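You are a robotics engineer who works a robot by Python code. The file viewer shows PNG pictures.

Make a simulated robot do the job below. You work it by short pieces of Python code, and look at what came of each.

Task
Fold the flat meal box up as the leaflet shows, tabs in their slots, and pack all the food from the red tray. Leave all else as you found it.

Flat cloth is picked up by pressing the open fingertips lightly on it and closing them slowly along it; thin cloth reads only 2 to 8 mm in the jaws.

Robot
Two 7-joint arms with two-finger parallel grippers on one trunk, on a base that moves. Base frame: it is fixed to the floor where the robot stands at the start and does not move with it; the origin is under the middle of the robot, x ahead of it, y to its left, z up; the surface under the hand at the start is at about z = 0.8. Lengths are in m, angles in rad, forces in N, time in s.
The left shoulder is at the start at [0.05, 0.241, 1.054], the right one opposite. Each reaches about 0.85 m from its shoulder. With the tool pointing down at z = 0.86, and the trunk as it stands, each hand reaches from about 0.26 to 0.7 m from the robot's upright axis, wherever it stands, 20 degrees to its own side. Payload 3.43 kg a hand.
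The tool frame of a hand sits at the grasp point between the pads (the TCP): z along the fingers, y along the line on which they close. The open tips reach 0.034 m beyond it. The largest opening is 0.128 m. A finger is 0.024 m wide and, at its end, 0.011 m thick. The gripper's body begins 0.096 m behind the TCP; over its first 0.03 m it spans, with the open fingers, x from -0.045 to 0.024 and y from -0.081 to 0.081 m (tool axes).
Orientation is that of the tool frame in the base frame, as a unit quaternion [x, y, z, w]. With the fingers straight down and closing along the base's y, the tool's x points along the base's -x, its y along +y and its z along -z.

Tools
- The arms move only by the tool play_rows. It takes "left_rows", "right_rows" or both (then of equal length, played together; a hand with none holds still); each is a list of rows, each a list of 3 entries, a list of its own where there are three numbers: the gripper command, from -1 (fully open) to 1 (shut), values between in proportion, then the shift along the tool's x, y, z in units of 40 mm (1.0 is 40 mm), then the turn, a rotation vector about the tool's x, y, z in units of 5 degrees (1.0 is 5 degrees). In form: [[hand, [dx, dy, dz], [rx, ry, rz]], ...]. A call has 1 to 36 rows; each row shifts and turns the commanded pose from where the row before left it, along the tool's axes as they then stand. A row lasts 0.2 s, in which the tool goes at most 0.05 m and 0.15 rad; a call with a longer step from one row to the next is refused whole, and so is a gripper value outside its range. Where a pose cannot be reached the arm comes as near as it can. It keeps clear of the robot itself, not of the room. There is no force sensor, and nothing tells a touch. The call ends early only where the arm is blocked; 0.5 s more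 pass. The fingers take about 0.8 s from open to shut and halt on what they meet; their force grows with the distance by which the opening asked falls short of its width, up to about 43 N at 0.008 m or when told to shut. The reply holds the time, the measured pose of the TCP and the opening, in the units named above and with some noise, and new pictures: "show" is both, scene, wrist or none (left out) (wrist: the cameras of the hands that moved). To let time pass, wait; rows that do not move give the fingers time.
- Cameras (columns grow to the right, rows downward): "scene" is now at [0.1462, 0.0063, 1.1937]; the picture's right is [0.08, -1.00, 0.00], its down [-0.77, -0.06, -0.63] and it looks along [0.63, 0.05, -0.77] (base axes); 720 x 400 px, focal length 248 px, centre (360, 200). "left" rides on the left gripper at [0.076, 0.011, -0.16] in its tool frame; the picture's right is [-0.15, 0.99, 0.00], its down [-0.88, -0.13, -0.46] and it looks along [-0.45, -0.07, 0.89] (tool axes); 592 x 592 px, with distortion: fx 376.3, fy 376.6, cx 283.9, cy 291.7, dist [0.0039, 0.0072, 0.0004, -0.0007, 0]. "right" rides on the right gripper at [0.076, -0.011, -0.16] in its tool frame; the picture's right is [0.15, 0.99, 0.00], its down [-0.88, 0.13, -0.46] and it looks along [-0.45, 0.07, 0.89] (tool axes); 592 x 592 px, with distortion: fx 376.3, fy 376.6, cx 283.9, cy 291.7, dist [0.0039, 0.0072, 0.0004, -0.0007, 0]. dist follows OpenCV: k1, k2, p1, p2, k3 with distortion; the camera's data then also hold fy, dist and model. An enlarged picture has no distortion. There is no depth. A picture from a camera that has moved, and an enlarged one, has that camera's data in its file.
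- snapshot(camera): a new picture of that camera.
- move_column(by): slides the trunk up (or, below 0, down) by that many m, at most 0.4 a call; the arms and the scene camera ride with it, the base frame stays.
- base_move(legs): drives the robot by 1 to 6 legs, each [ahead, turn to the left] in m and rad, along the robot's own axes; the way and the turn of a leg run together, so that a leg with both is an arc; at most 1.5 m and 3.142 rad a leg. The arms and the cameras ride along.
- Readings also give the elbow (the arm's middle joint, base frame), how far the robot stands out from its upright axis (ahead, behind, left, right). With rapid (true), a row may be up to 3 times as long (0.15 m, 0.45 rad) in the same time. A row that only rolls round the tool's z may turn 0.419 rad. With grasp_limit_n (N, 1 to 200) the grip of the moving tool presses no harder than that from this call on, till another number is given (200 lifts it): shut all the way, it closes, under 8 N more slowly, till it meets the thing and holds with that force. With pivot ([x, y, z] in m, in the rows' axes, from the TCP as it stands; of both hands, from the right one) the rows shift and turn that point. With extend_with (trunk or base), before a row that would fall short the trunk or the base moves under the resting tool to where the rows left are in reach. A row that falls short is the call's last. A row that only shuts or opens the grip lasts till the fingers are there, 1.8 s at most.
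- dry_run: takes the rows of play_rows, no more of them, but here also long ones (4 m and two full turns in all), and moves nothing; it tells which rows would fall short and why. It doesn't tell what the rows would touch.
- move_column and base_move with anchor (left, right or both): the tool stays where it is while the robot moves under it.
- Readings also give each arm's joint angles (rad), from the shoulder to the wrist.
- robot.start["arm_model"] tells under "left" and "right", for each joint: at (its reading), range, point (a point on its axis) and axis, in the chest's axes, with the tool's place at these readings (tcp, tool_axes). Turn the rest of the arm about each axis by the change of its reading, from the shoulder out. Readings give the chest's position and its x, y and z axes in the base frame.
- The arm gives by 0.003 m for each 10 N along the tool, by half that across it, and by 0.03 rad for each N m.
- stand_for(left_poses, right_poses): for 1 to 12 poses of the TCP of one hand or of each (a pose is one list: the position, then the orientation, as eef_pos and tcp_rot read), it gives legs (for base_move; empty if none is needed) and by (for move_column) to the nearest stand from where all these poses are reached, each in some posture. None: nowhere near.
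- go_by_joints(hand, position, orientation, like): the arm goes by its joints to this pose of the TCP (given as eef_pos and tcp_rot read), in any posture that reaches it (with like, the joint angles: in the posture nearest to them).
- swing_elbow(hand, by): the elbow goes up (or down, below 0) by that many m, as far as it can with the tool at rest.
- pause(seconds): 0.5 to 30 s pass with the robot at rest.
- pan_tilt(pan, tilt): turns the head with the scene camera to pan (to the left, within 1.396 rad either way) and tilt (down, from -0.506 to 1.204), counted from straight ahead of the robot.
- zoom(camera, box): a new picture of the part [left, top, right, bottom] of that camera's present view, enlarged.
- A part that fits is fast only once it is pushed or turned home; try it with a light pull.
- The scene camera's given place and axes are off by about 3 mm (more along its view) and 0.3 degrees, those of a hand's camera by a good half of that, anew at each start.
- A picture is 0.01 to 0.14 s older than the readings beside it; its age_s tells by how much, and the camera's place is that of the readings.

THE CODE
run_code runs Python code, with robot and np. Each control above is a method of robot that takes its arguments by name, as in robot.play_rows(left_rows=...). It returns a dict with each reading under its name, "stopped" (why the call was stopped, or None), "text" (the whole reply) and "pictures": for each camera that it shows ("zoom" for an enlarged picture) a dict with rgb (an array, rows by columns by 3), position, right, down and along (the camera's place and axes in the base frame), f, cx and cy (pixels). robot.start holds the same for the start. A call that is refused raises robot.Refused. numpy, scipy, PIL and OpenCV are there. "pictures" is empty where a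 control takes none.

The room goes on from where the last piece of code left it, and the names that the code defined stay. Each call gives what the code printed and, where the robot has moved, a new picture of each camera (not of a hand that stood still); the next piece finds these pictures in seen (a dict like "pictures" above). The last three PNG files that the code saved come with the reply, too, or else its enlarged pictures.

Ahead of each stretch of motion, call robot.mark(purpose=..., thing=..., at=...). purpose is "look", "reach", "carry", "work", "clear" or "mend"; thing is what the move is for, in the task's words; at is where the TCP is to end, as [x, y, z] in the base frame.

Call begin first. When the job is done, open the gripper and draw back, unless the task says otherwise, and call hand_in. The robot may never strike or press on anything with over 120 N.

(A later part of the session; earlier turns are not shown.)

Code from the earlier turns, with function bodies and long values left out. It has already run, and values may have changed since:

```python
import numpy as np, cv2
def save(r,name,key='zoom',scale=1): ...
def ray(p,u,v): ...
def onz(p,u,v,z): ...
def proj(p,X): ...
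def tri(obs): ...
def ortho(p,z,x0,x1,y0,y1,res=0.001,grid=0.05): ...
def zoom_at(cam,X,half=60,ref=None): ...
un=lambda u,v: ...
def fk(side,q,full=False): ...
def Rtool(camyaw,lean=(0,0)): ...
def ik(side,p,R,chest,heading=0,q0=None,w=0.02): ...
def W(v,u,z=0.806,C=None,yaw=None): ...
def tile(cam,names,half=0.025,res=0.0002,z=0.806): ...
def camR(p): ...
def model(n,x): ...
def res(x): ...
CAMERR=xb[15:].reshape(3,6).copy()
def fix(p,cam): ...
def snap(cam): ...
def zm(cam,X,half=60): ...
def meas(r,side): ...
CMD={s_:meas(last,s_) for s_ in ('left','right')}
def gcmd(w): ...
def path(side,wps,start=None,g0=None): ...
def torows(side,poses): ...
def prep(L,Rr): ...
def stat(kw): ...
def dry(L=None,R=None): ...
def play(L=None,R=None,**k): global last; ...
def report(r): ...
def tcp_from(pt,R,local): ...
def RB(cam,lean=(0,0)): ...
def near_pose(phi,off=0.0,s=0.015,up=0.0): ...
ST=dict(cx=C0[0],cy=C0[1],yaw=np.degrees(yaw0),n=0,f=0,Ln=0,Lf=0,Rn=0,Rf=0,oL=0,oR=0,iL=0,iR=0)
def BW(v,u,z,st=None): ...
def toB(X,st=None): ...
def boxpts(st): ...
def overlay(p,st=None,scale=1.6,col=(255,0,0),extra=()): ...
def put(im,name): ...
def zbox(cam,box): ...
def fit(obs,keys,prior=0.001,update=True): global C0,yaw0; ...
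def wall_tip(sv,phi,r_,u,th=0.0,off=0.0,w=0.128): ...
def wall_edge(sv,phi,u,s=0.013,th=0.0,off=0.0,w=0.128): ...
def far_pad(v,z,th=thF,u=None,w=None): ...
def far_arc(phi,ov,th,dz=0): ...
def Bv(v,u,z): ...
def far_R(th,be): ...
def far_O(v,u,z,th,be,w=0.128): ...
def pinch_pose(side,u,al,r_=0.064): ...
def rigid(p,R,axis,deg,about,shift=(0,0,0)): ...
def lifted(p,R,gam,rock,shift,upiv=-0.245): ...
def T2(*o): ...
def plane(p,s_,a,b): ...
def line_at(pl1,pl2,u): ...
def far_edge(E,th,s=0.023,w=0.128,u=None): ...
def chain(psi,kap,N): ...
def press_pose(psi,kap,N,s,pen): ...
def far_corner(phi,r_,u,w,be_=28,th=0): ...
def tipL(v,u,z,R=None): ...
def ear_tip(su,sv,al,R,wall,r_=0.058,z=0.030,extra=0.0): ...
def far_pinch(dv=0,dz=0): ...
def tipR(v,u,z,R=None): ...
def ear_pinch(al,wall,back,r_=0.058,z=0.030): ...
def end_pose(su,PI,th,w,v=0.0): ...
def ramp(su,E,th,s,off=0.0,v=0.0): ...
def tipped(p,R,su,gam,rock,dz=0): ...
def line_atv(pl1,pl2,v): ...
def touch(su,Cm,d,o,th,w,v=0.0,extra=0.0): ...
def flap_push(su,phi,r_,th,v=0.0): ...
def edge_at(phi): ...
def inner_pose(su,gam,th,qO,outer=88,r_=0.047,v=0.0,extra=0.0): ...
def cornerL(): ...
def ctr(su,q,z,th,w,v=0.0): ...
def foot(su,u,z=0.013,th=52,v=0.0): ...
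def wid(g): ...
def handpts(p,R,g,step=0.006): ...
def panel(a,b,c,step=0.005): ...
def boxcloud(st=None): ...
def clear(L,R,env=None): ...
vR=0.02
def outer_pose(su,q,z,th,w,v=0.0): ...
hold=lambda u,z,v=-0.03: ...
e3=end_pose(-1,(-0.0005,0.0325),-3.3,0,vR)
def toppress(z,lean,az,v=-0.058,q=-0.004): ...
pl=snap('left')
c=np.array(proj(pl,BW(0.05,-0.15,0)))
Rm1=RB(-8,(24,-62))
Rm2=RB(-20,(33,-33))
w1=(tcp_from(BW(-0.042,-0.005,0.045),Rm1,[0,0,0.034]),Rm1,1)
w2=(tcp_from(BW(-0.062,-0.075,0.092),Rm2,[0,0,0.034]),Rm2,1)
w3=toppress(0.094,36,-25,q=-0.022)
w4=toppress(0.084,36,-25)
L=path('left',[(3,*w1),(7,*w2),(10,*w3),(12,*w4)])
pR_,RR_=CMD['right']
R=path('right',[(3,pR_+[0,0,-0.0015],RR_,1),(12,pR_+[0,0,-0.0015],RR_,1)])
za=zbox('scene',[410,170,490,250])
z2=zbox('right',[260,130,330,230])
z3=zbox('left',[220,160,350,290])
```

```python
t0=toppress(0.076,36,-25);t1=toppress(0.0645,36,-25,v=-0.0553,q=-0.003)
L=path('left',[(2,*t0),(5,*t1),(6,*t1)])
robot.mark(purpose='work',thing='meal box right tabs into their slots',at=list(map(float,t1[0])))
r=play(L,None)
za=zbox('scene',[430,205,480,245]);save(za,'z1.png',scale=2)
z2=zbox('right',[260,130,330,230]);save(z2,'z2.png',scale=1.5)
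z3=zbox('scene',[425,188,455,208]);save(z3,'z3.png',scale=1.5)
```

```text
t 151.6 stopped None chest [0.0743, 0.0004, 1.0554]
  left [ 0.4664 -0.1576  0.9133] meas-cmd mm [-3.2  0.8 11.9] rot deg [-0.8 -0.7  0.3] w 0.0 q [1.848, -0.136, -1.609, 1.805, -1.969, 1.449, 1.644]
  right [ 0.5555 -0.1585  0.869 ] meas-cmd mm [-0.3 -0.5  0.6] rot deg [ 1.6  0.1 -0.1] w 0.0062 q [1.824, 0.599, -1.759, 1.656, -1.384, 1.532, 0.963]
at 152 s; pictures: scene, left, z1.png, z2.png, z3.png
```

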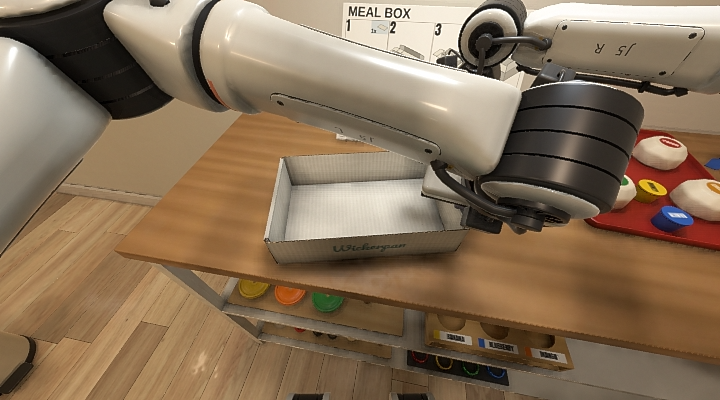

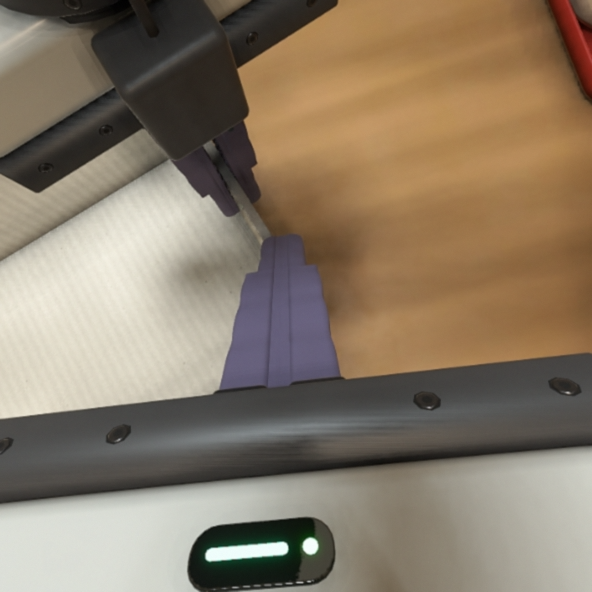

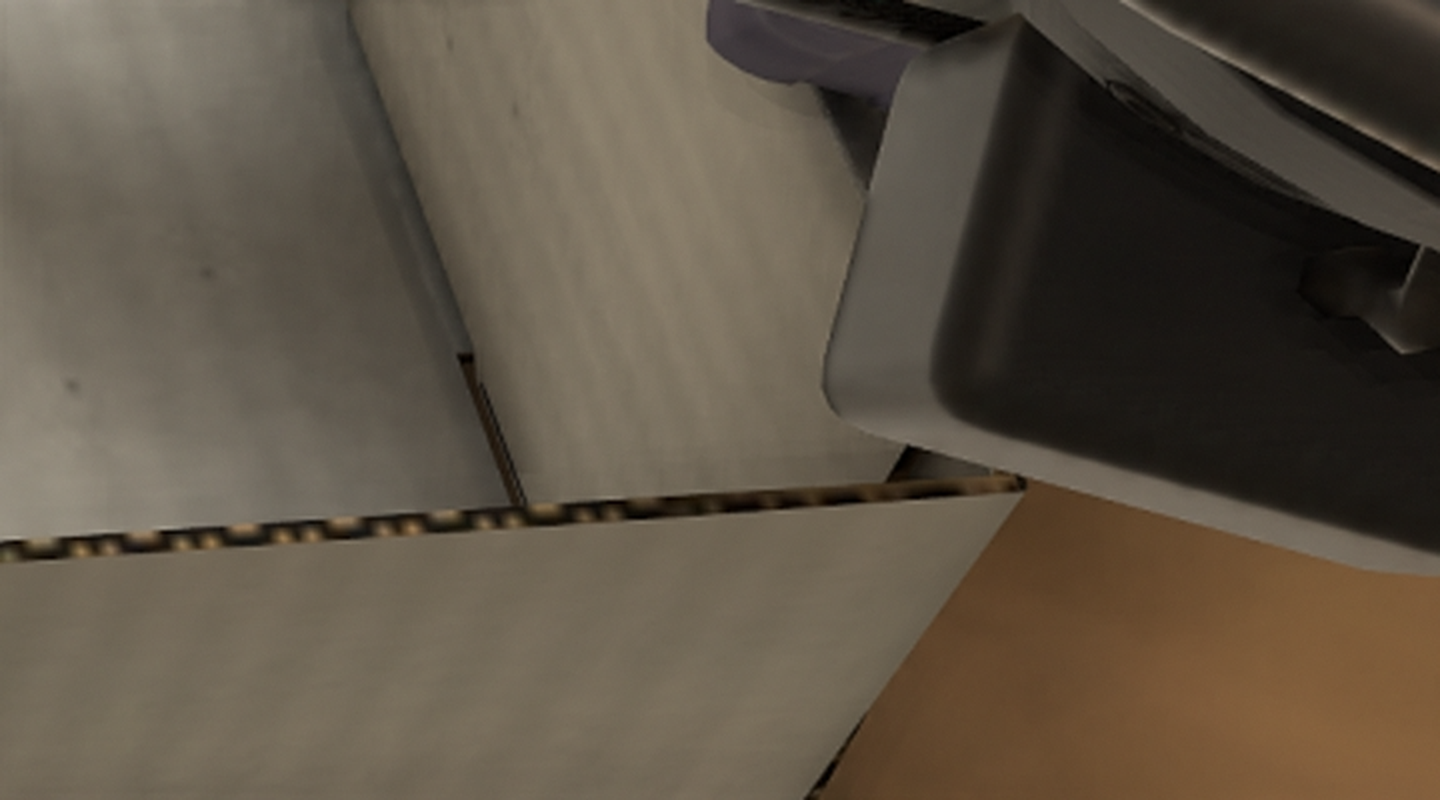

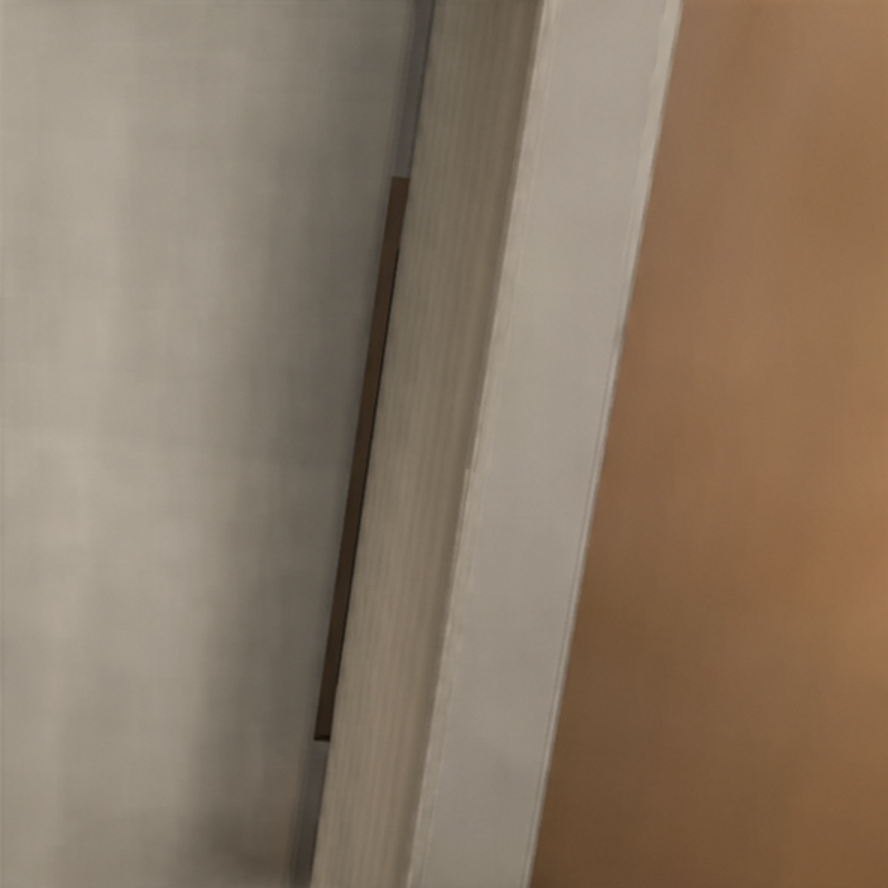

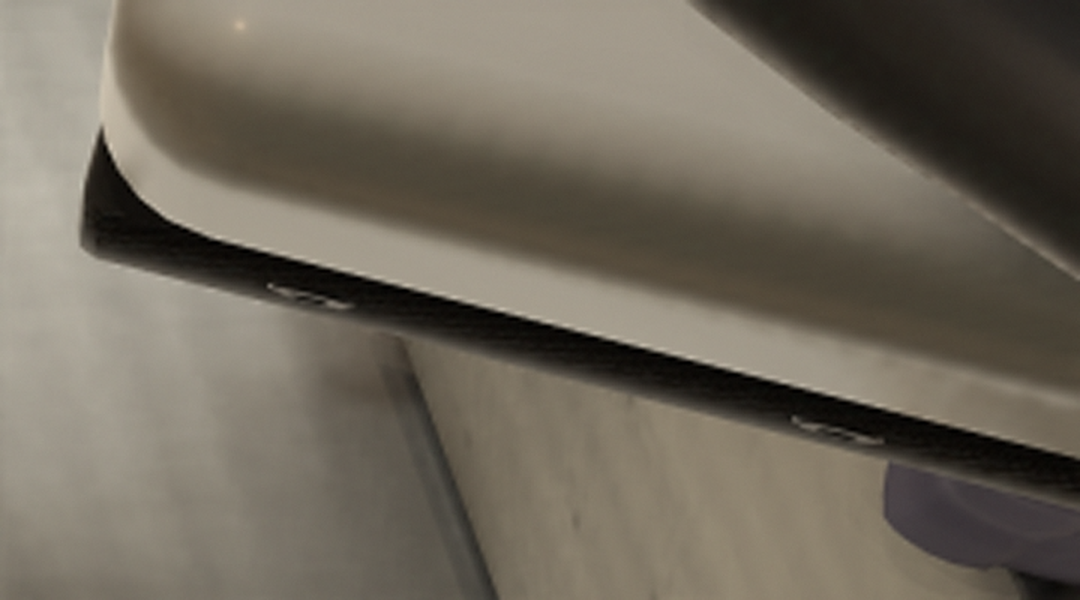

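```python
za=zbox('scene',[438,217,452,233]);save(za,'z1.png',scale=1.5)
z2=zbox('right',[290,75,335,125]);save(z2,'z2.png',scale=1.5)
```

```text
at 152 s; pictures: z1.png, z2.png
```

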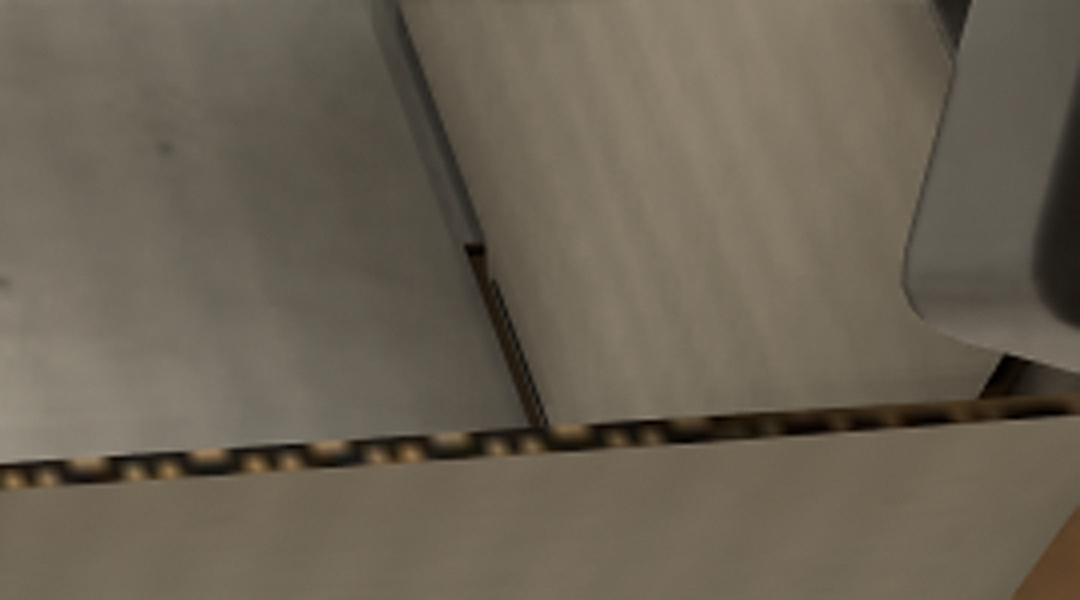

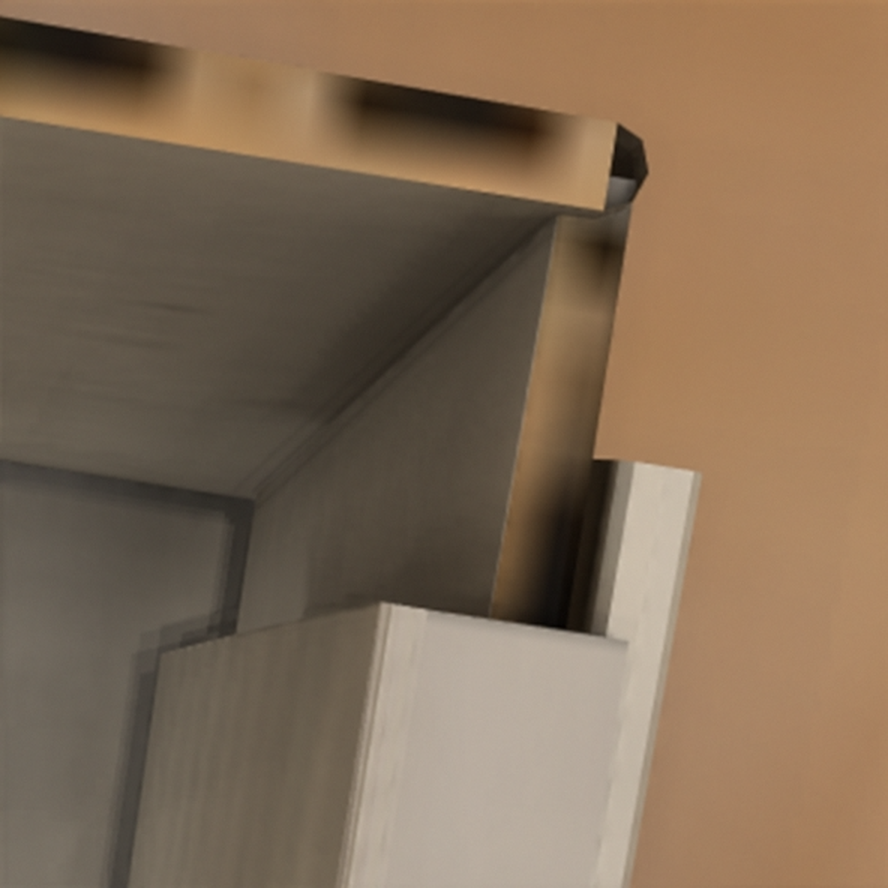

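```python
robot.mark(purpose='work',thing='meal box right tabs into their slots',at=list(map(float,CMD['right'][0])))
r=play(None,[(*CMD['right'],1)]*3,grasp_limit_n=9)
za=zbox('scene',[438,217,452,233]);save(za,'z1.png',scale=1.5)
z2=zbox('right',[290,75,335,125]);save(z2,'z2.png',scale=1.5)
z3=zbox('right',[260,130,330,230]);save(z3,'z3.png',scale=1.5)
```

```text
t 152.3 stopped None chest [0.0743, 0.0005, 1.0553]
  left [ 0.4655 -0.1588  0.9132] meas-cmd mm [-4.1 -0.4 11.8] rot deg [-0.8 -0.7  0.2] w 0.0 q [1.847, -0.136, -1.611, 1.805, -1.969, 1.447, 1.644]
  right [ 0.5554 -0.1584  0.8688] meas-cmd mm [-0.4 -0.4  0.4] rot deg [ 0.6 -0.1  0. ] w 0.0075 q [1.827, 0.586, -1.765, 1.655, -1.389, 1.543, 0.97]
at 152 s; pictures: scene, z1.png, z2.png, z3.png
```

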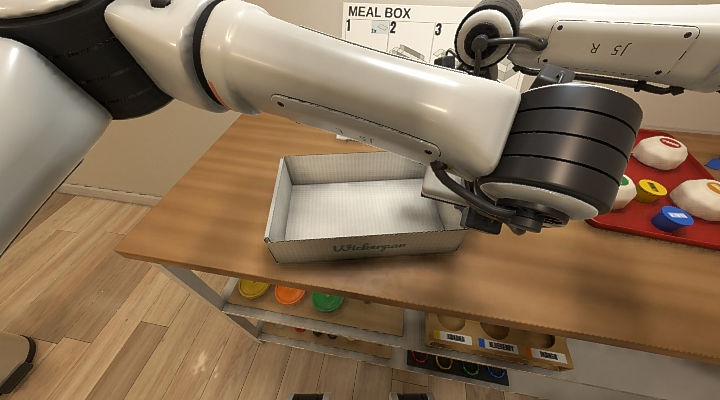

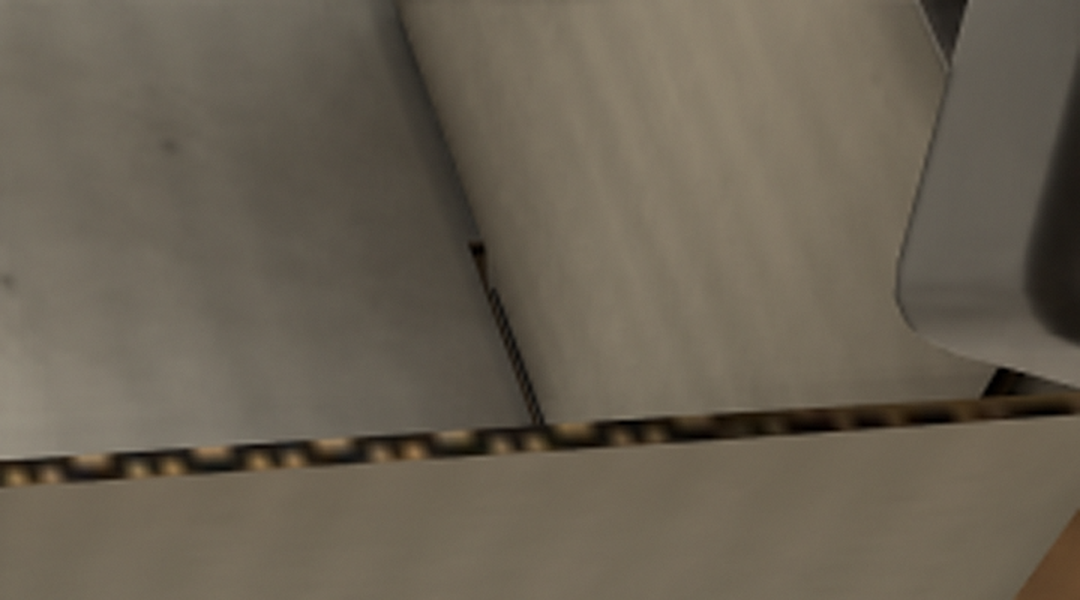

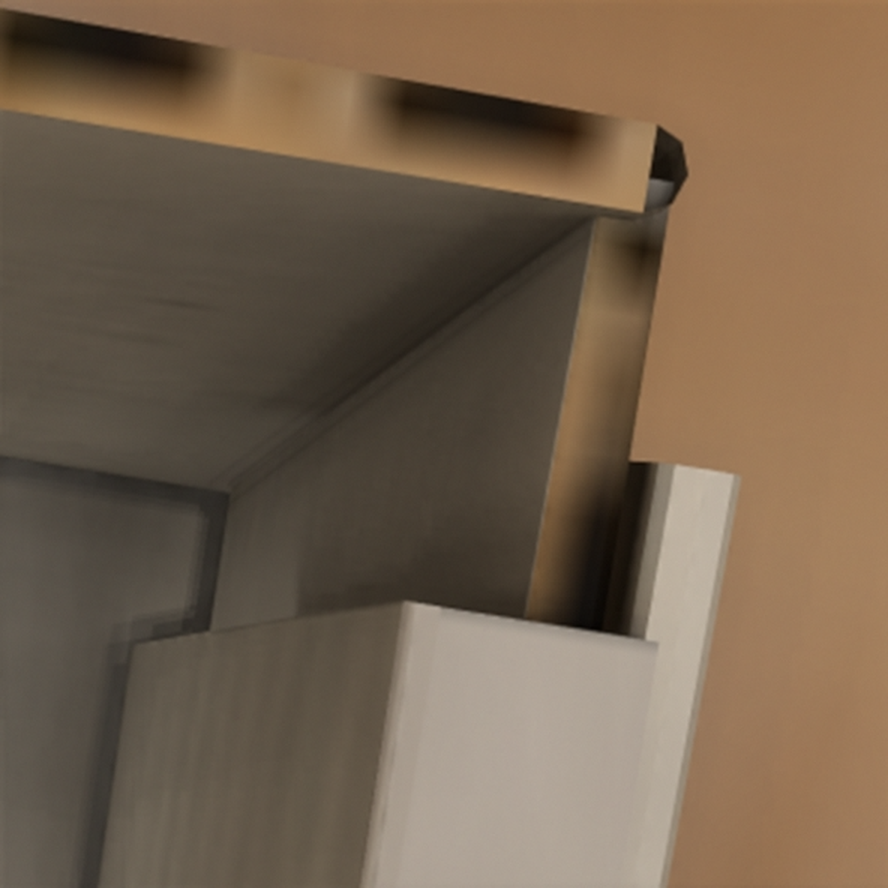

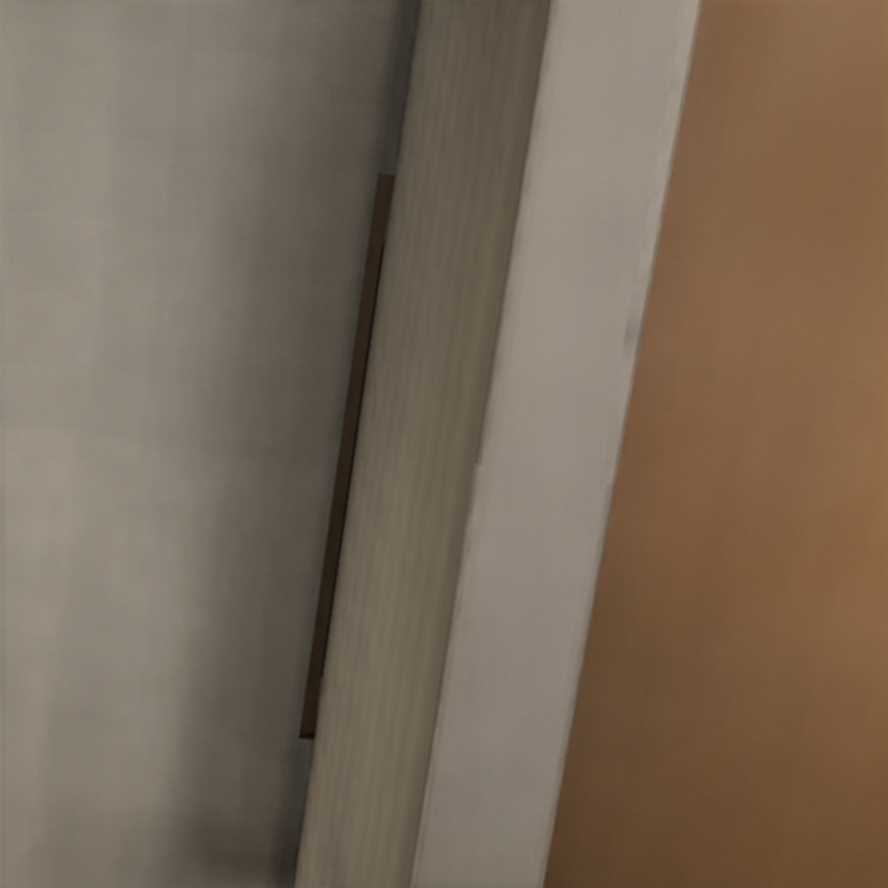

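```python
o2=ctr(-1,-0.003,0.036,0,0.02,v=vR)
Rm3=RB(-10,(26,-55));w5=(tcp_from(BW(-0.045,-0.04,0.115),Rm3,[0,0,0.034]),Rm3,1)
w6=toppress(0.092,36,-25,v=-0.06,q=-0.008)
R=path('right',[(1,CMD['right'][0],CMD['right'][1],o2[2]),(3,*o2),(10,*o2)])
L=path('left',[(3,CMD['left'][0],CMD['left'][1],1),(5,*w6),(10,*w5)])
clear(L,R);print(dry(L,R))
robot.mark(purpose='clear',thing='meal box right end wall',at=list(map(float,w5[0])))
r=play(L,R,grasp_limit_n=200)
pl=snap('left')
for i,vv in enumerate((0.05,-0.05)):
    c=np.array(proj(pl,BW(vv,-0.15,0)));print(c)
    x0_=int(np.clip(c[0]-35,0,520));y0_=int(np.clip(c[1]-35,0,520))
    save(zbox('left',[x0_,y0_,x0_+70,y0_+70]),'z%d.png'%(i+1),scale=1.3)
za=zbox('scene',[425,205,480,245]);save(za,'z3.png',scale=2)
```

```text
1 hands 0.032  L-env 0.001  R-env 0.004  zmin 0.063 0.030
2 hands 0.032  L-env 0.001  R-env 0.005  zmin 0.063 0.033
3 hands 0.032  L-env 0.001  R-env 0.006  zmin 0.063 0.036
4 hands 0.035  L-env 0.002  R-env 0.006  zmin 0.075 0.036
5 hands 0.037  L-env 0.016  R-env 0.006  zmin 0.091 0.036
6 hands 0.027  L-env 0.023  R-env 0.006  zmin 0.096 0.036
7 hands 0.025  L-env 0.043  R-env 0.006  zmin 0.101 0.036
8 hands 0.029  L-env 0.051  R-env 0.006  zmin 0.104 0.036
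9 hands 0.030  L-env 0.056  R-env 0.006  zmin 0.107 0.036
10 hands 0.035  L-env 0.056  R-env 0.006  zmin 0.108 0.036
left_rows 10 max step 0.034 m 0.092 rad
right_rows 10 max step 0.003 m 0.029 rad
every row is in reach
None
t 155.1 stopped None chest [0.0751, 0.0008, 1.0566]
  left [ 0.4735 -0.0381  0.9495] meas-cmd mm [-0.2 -0.4  0.4] rot deg [-0.2  0.  -0.1] w 0.0 q [1.744, 0.387, -1.386, 2.005, -1.627, 1.391, 1.548]
  right [ 0.555  -0.1573  0.8736] meas-cmd mm [-0.8  0.1  0.1] rot deg [ 0.1 -0.1  0. ] w 0.02 q [1.822, 0.616, -1.744, 1.663, -1.37, 1.524, 0.953]
[324.3789 102.0468]
[360.6845 213.9705]
at 155 s; pictures: scene, right, left, z1.png, z2.png, z3.png
```

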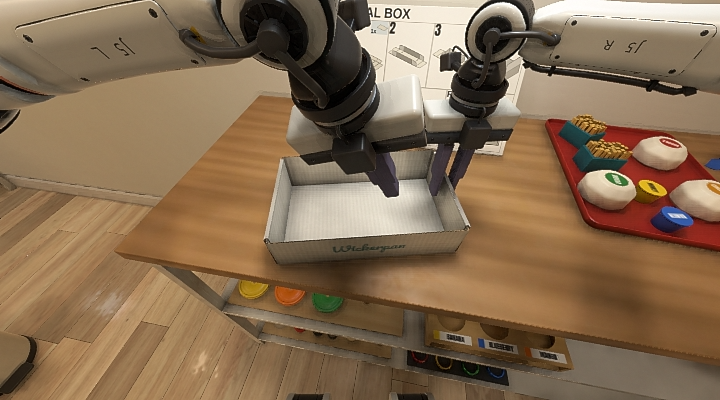

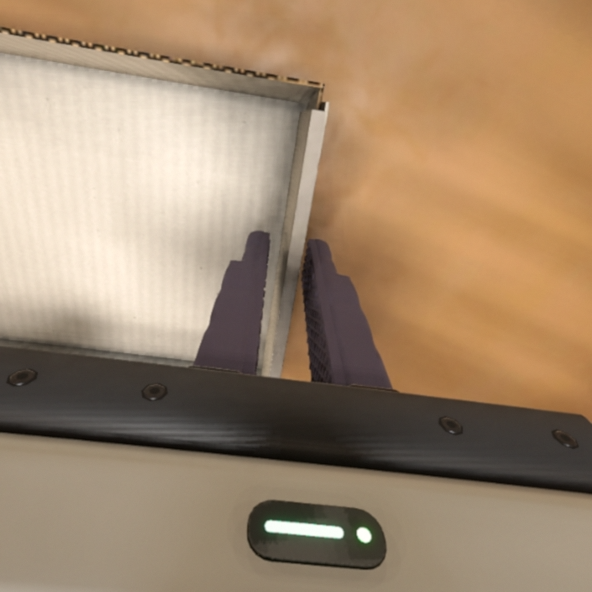

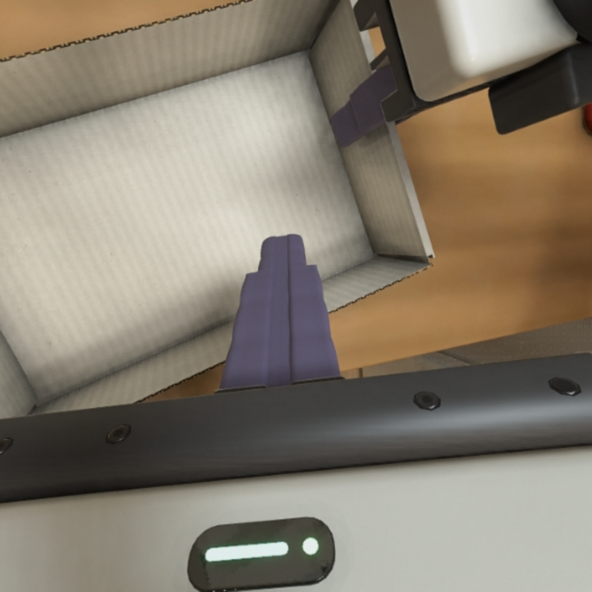

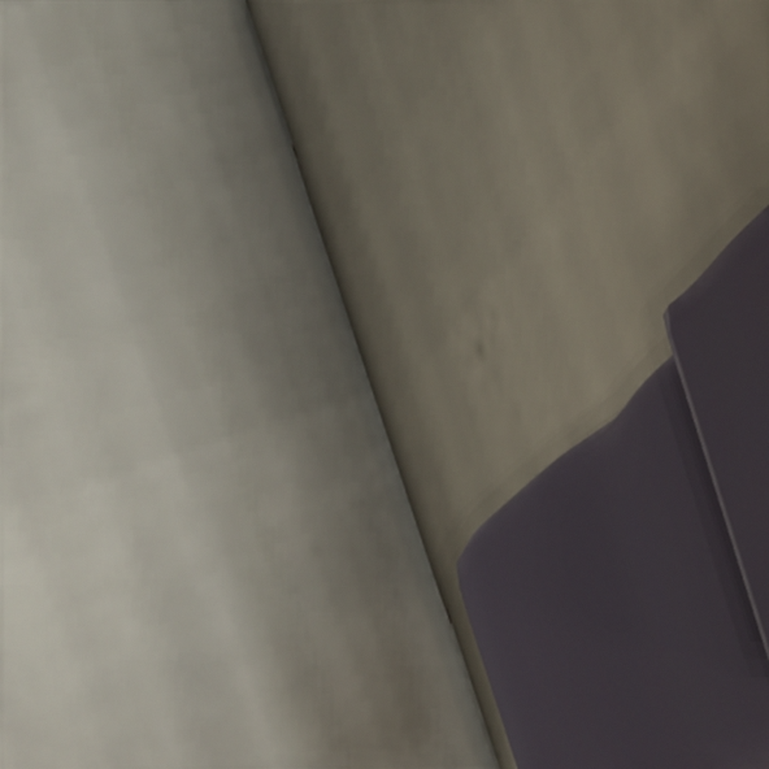

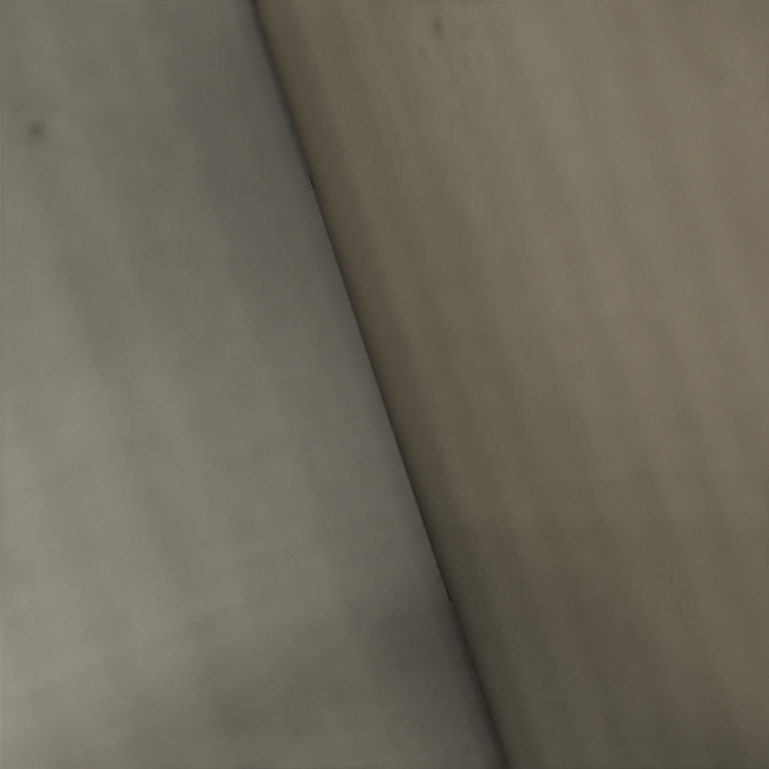

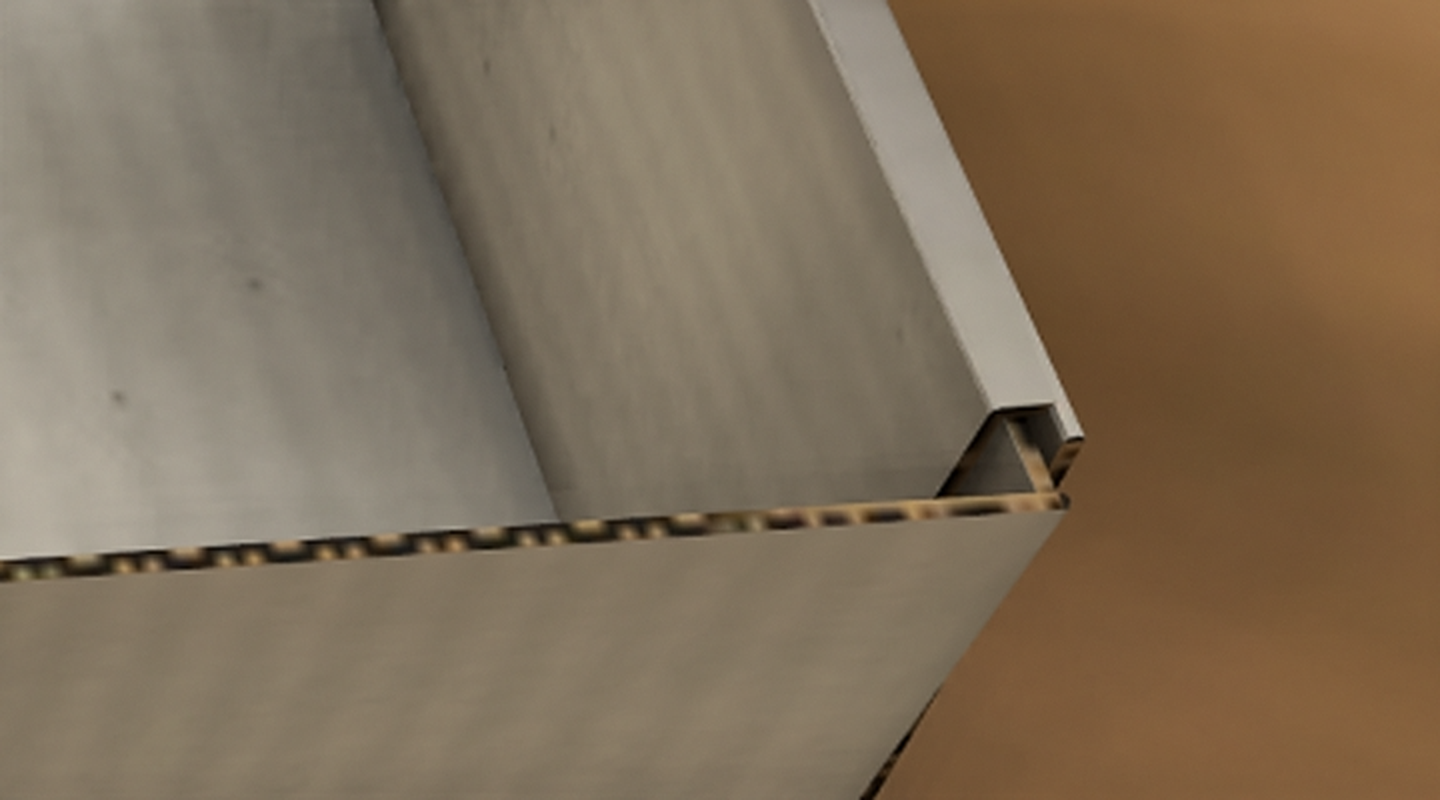

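```python
print(CAMERR)
zA=zbox('scene',[530,100,720,260])
robot.mark(purpose='look',thing='food on the red tray',at=list(map(float,CMD['right'][0])))
r=robot.pan_tilt(pan=-0.5,tilt=0.75);last=r
ps=snap('scene');save(ps,'s.png',scale=2);print(ps['position'],zA['position'])
save(zA,'z1.png',scale=2)
```

```text
[[ 0.0002  0.0021  0.0044 -0.0008  0.0025  0.0051]
 [-0.0004  0.0005  0.0014 -0.0009  0.0013 -0.0031]
 [ 0.0008  0.0001 -0.0027  0.0015 -0.0008 -0.0004]]
[ 0.2194 -0.0407  1.2027] [ 0.2247 -0.0003  1.1944]
at 156 s; pictures: scene, s.png, z1.png
```

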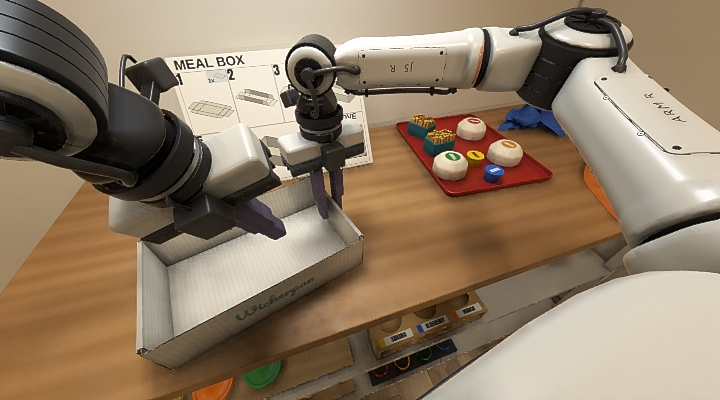

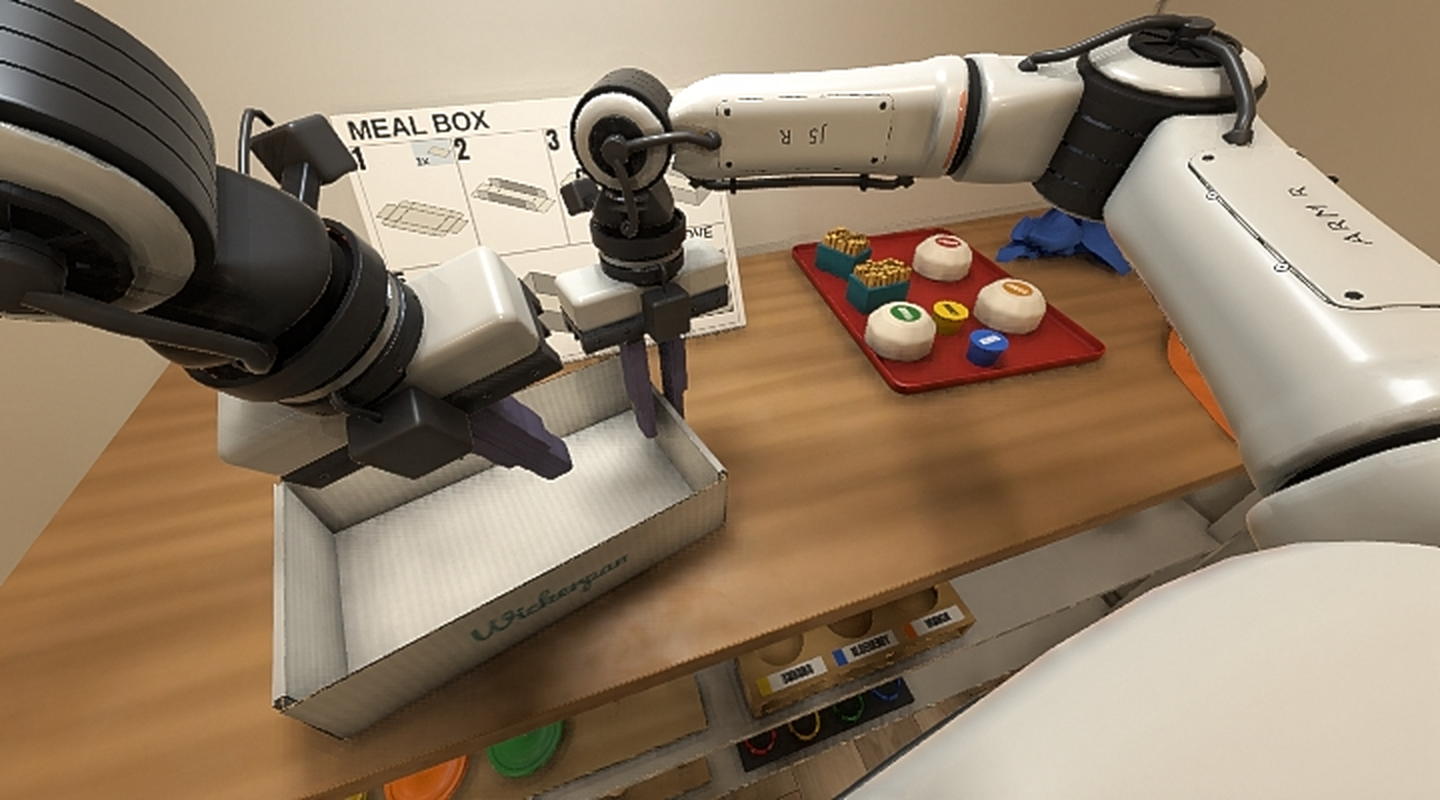

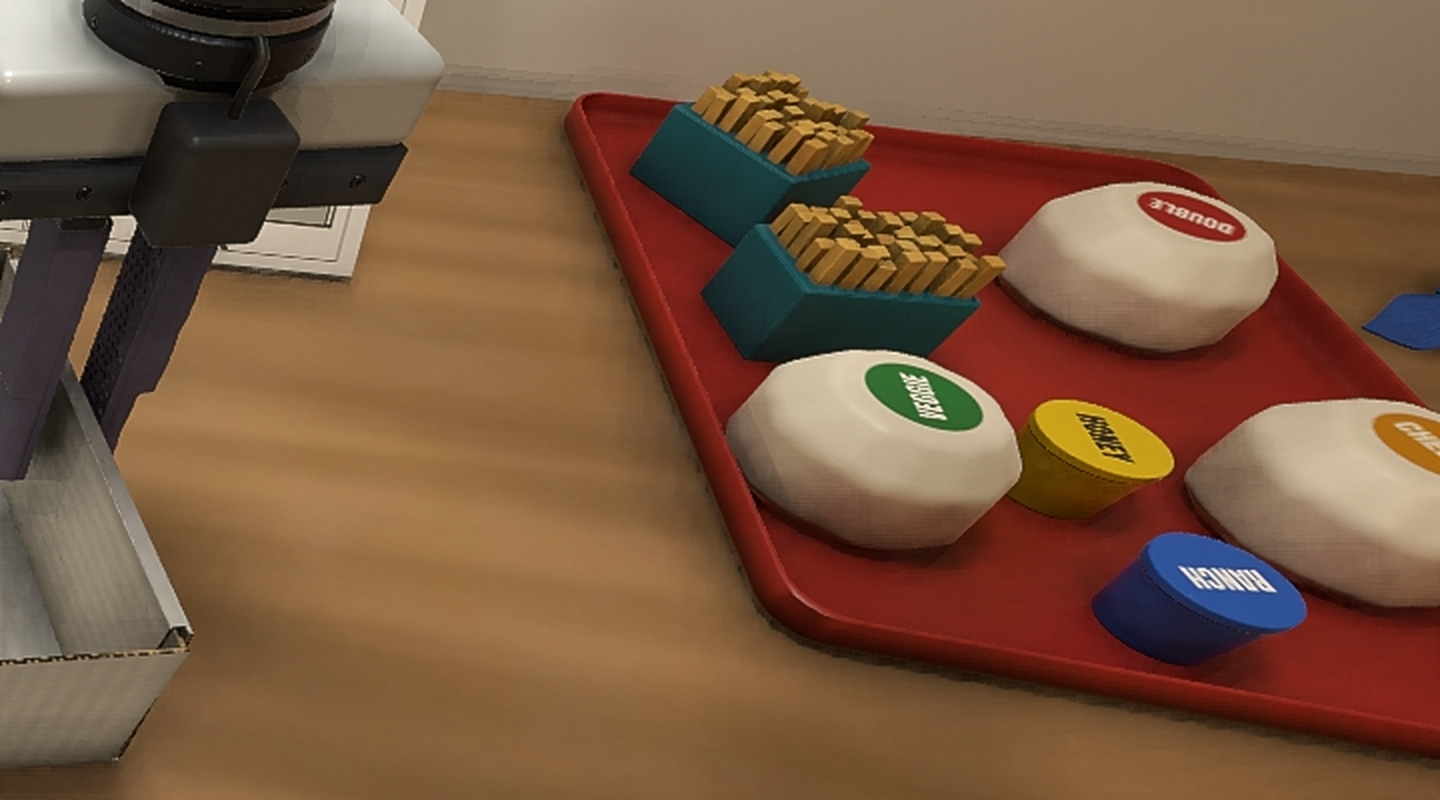

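```python
zB=zbox('scene',[390,105,560,200]);save(zB,'z1.png',scale=2)
zC=zbox('scene',[400,108,490,162]);save(zC,'z2.png',scale=2)
zD=zbox('scene',[428,135,528,190]);save(zD,'z3.png',scale=2)
for k in ('P0','P1','P2','P3','zs'):
    x=globals()[k]
    print(k,type(x), x.get('position') if isinstance(x,dict) else '', x.get('f') if isinstance(x,dict) else '')
```

```text
P0 <class 'dict'> None None
P1 <class 'dict'> None None
P2 <class 'dict'> [0.1482 0.0001 1.1963] 247.7
P3 <class 'dict'> None None
zs <class 'dict'> None None
at 156 s; pictures: z1.png, z2.png, z3.png
```

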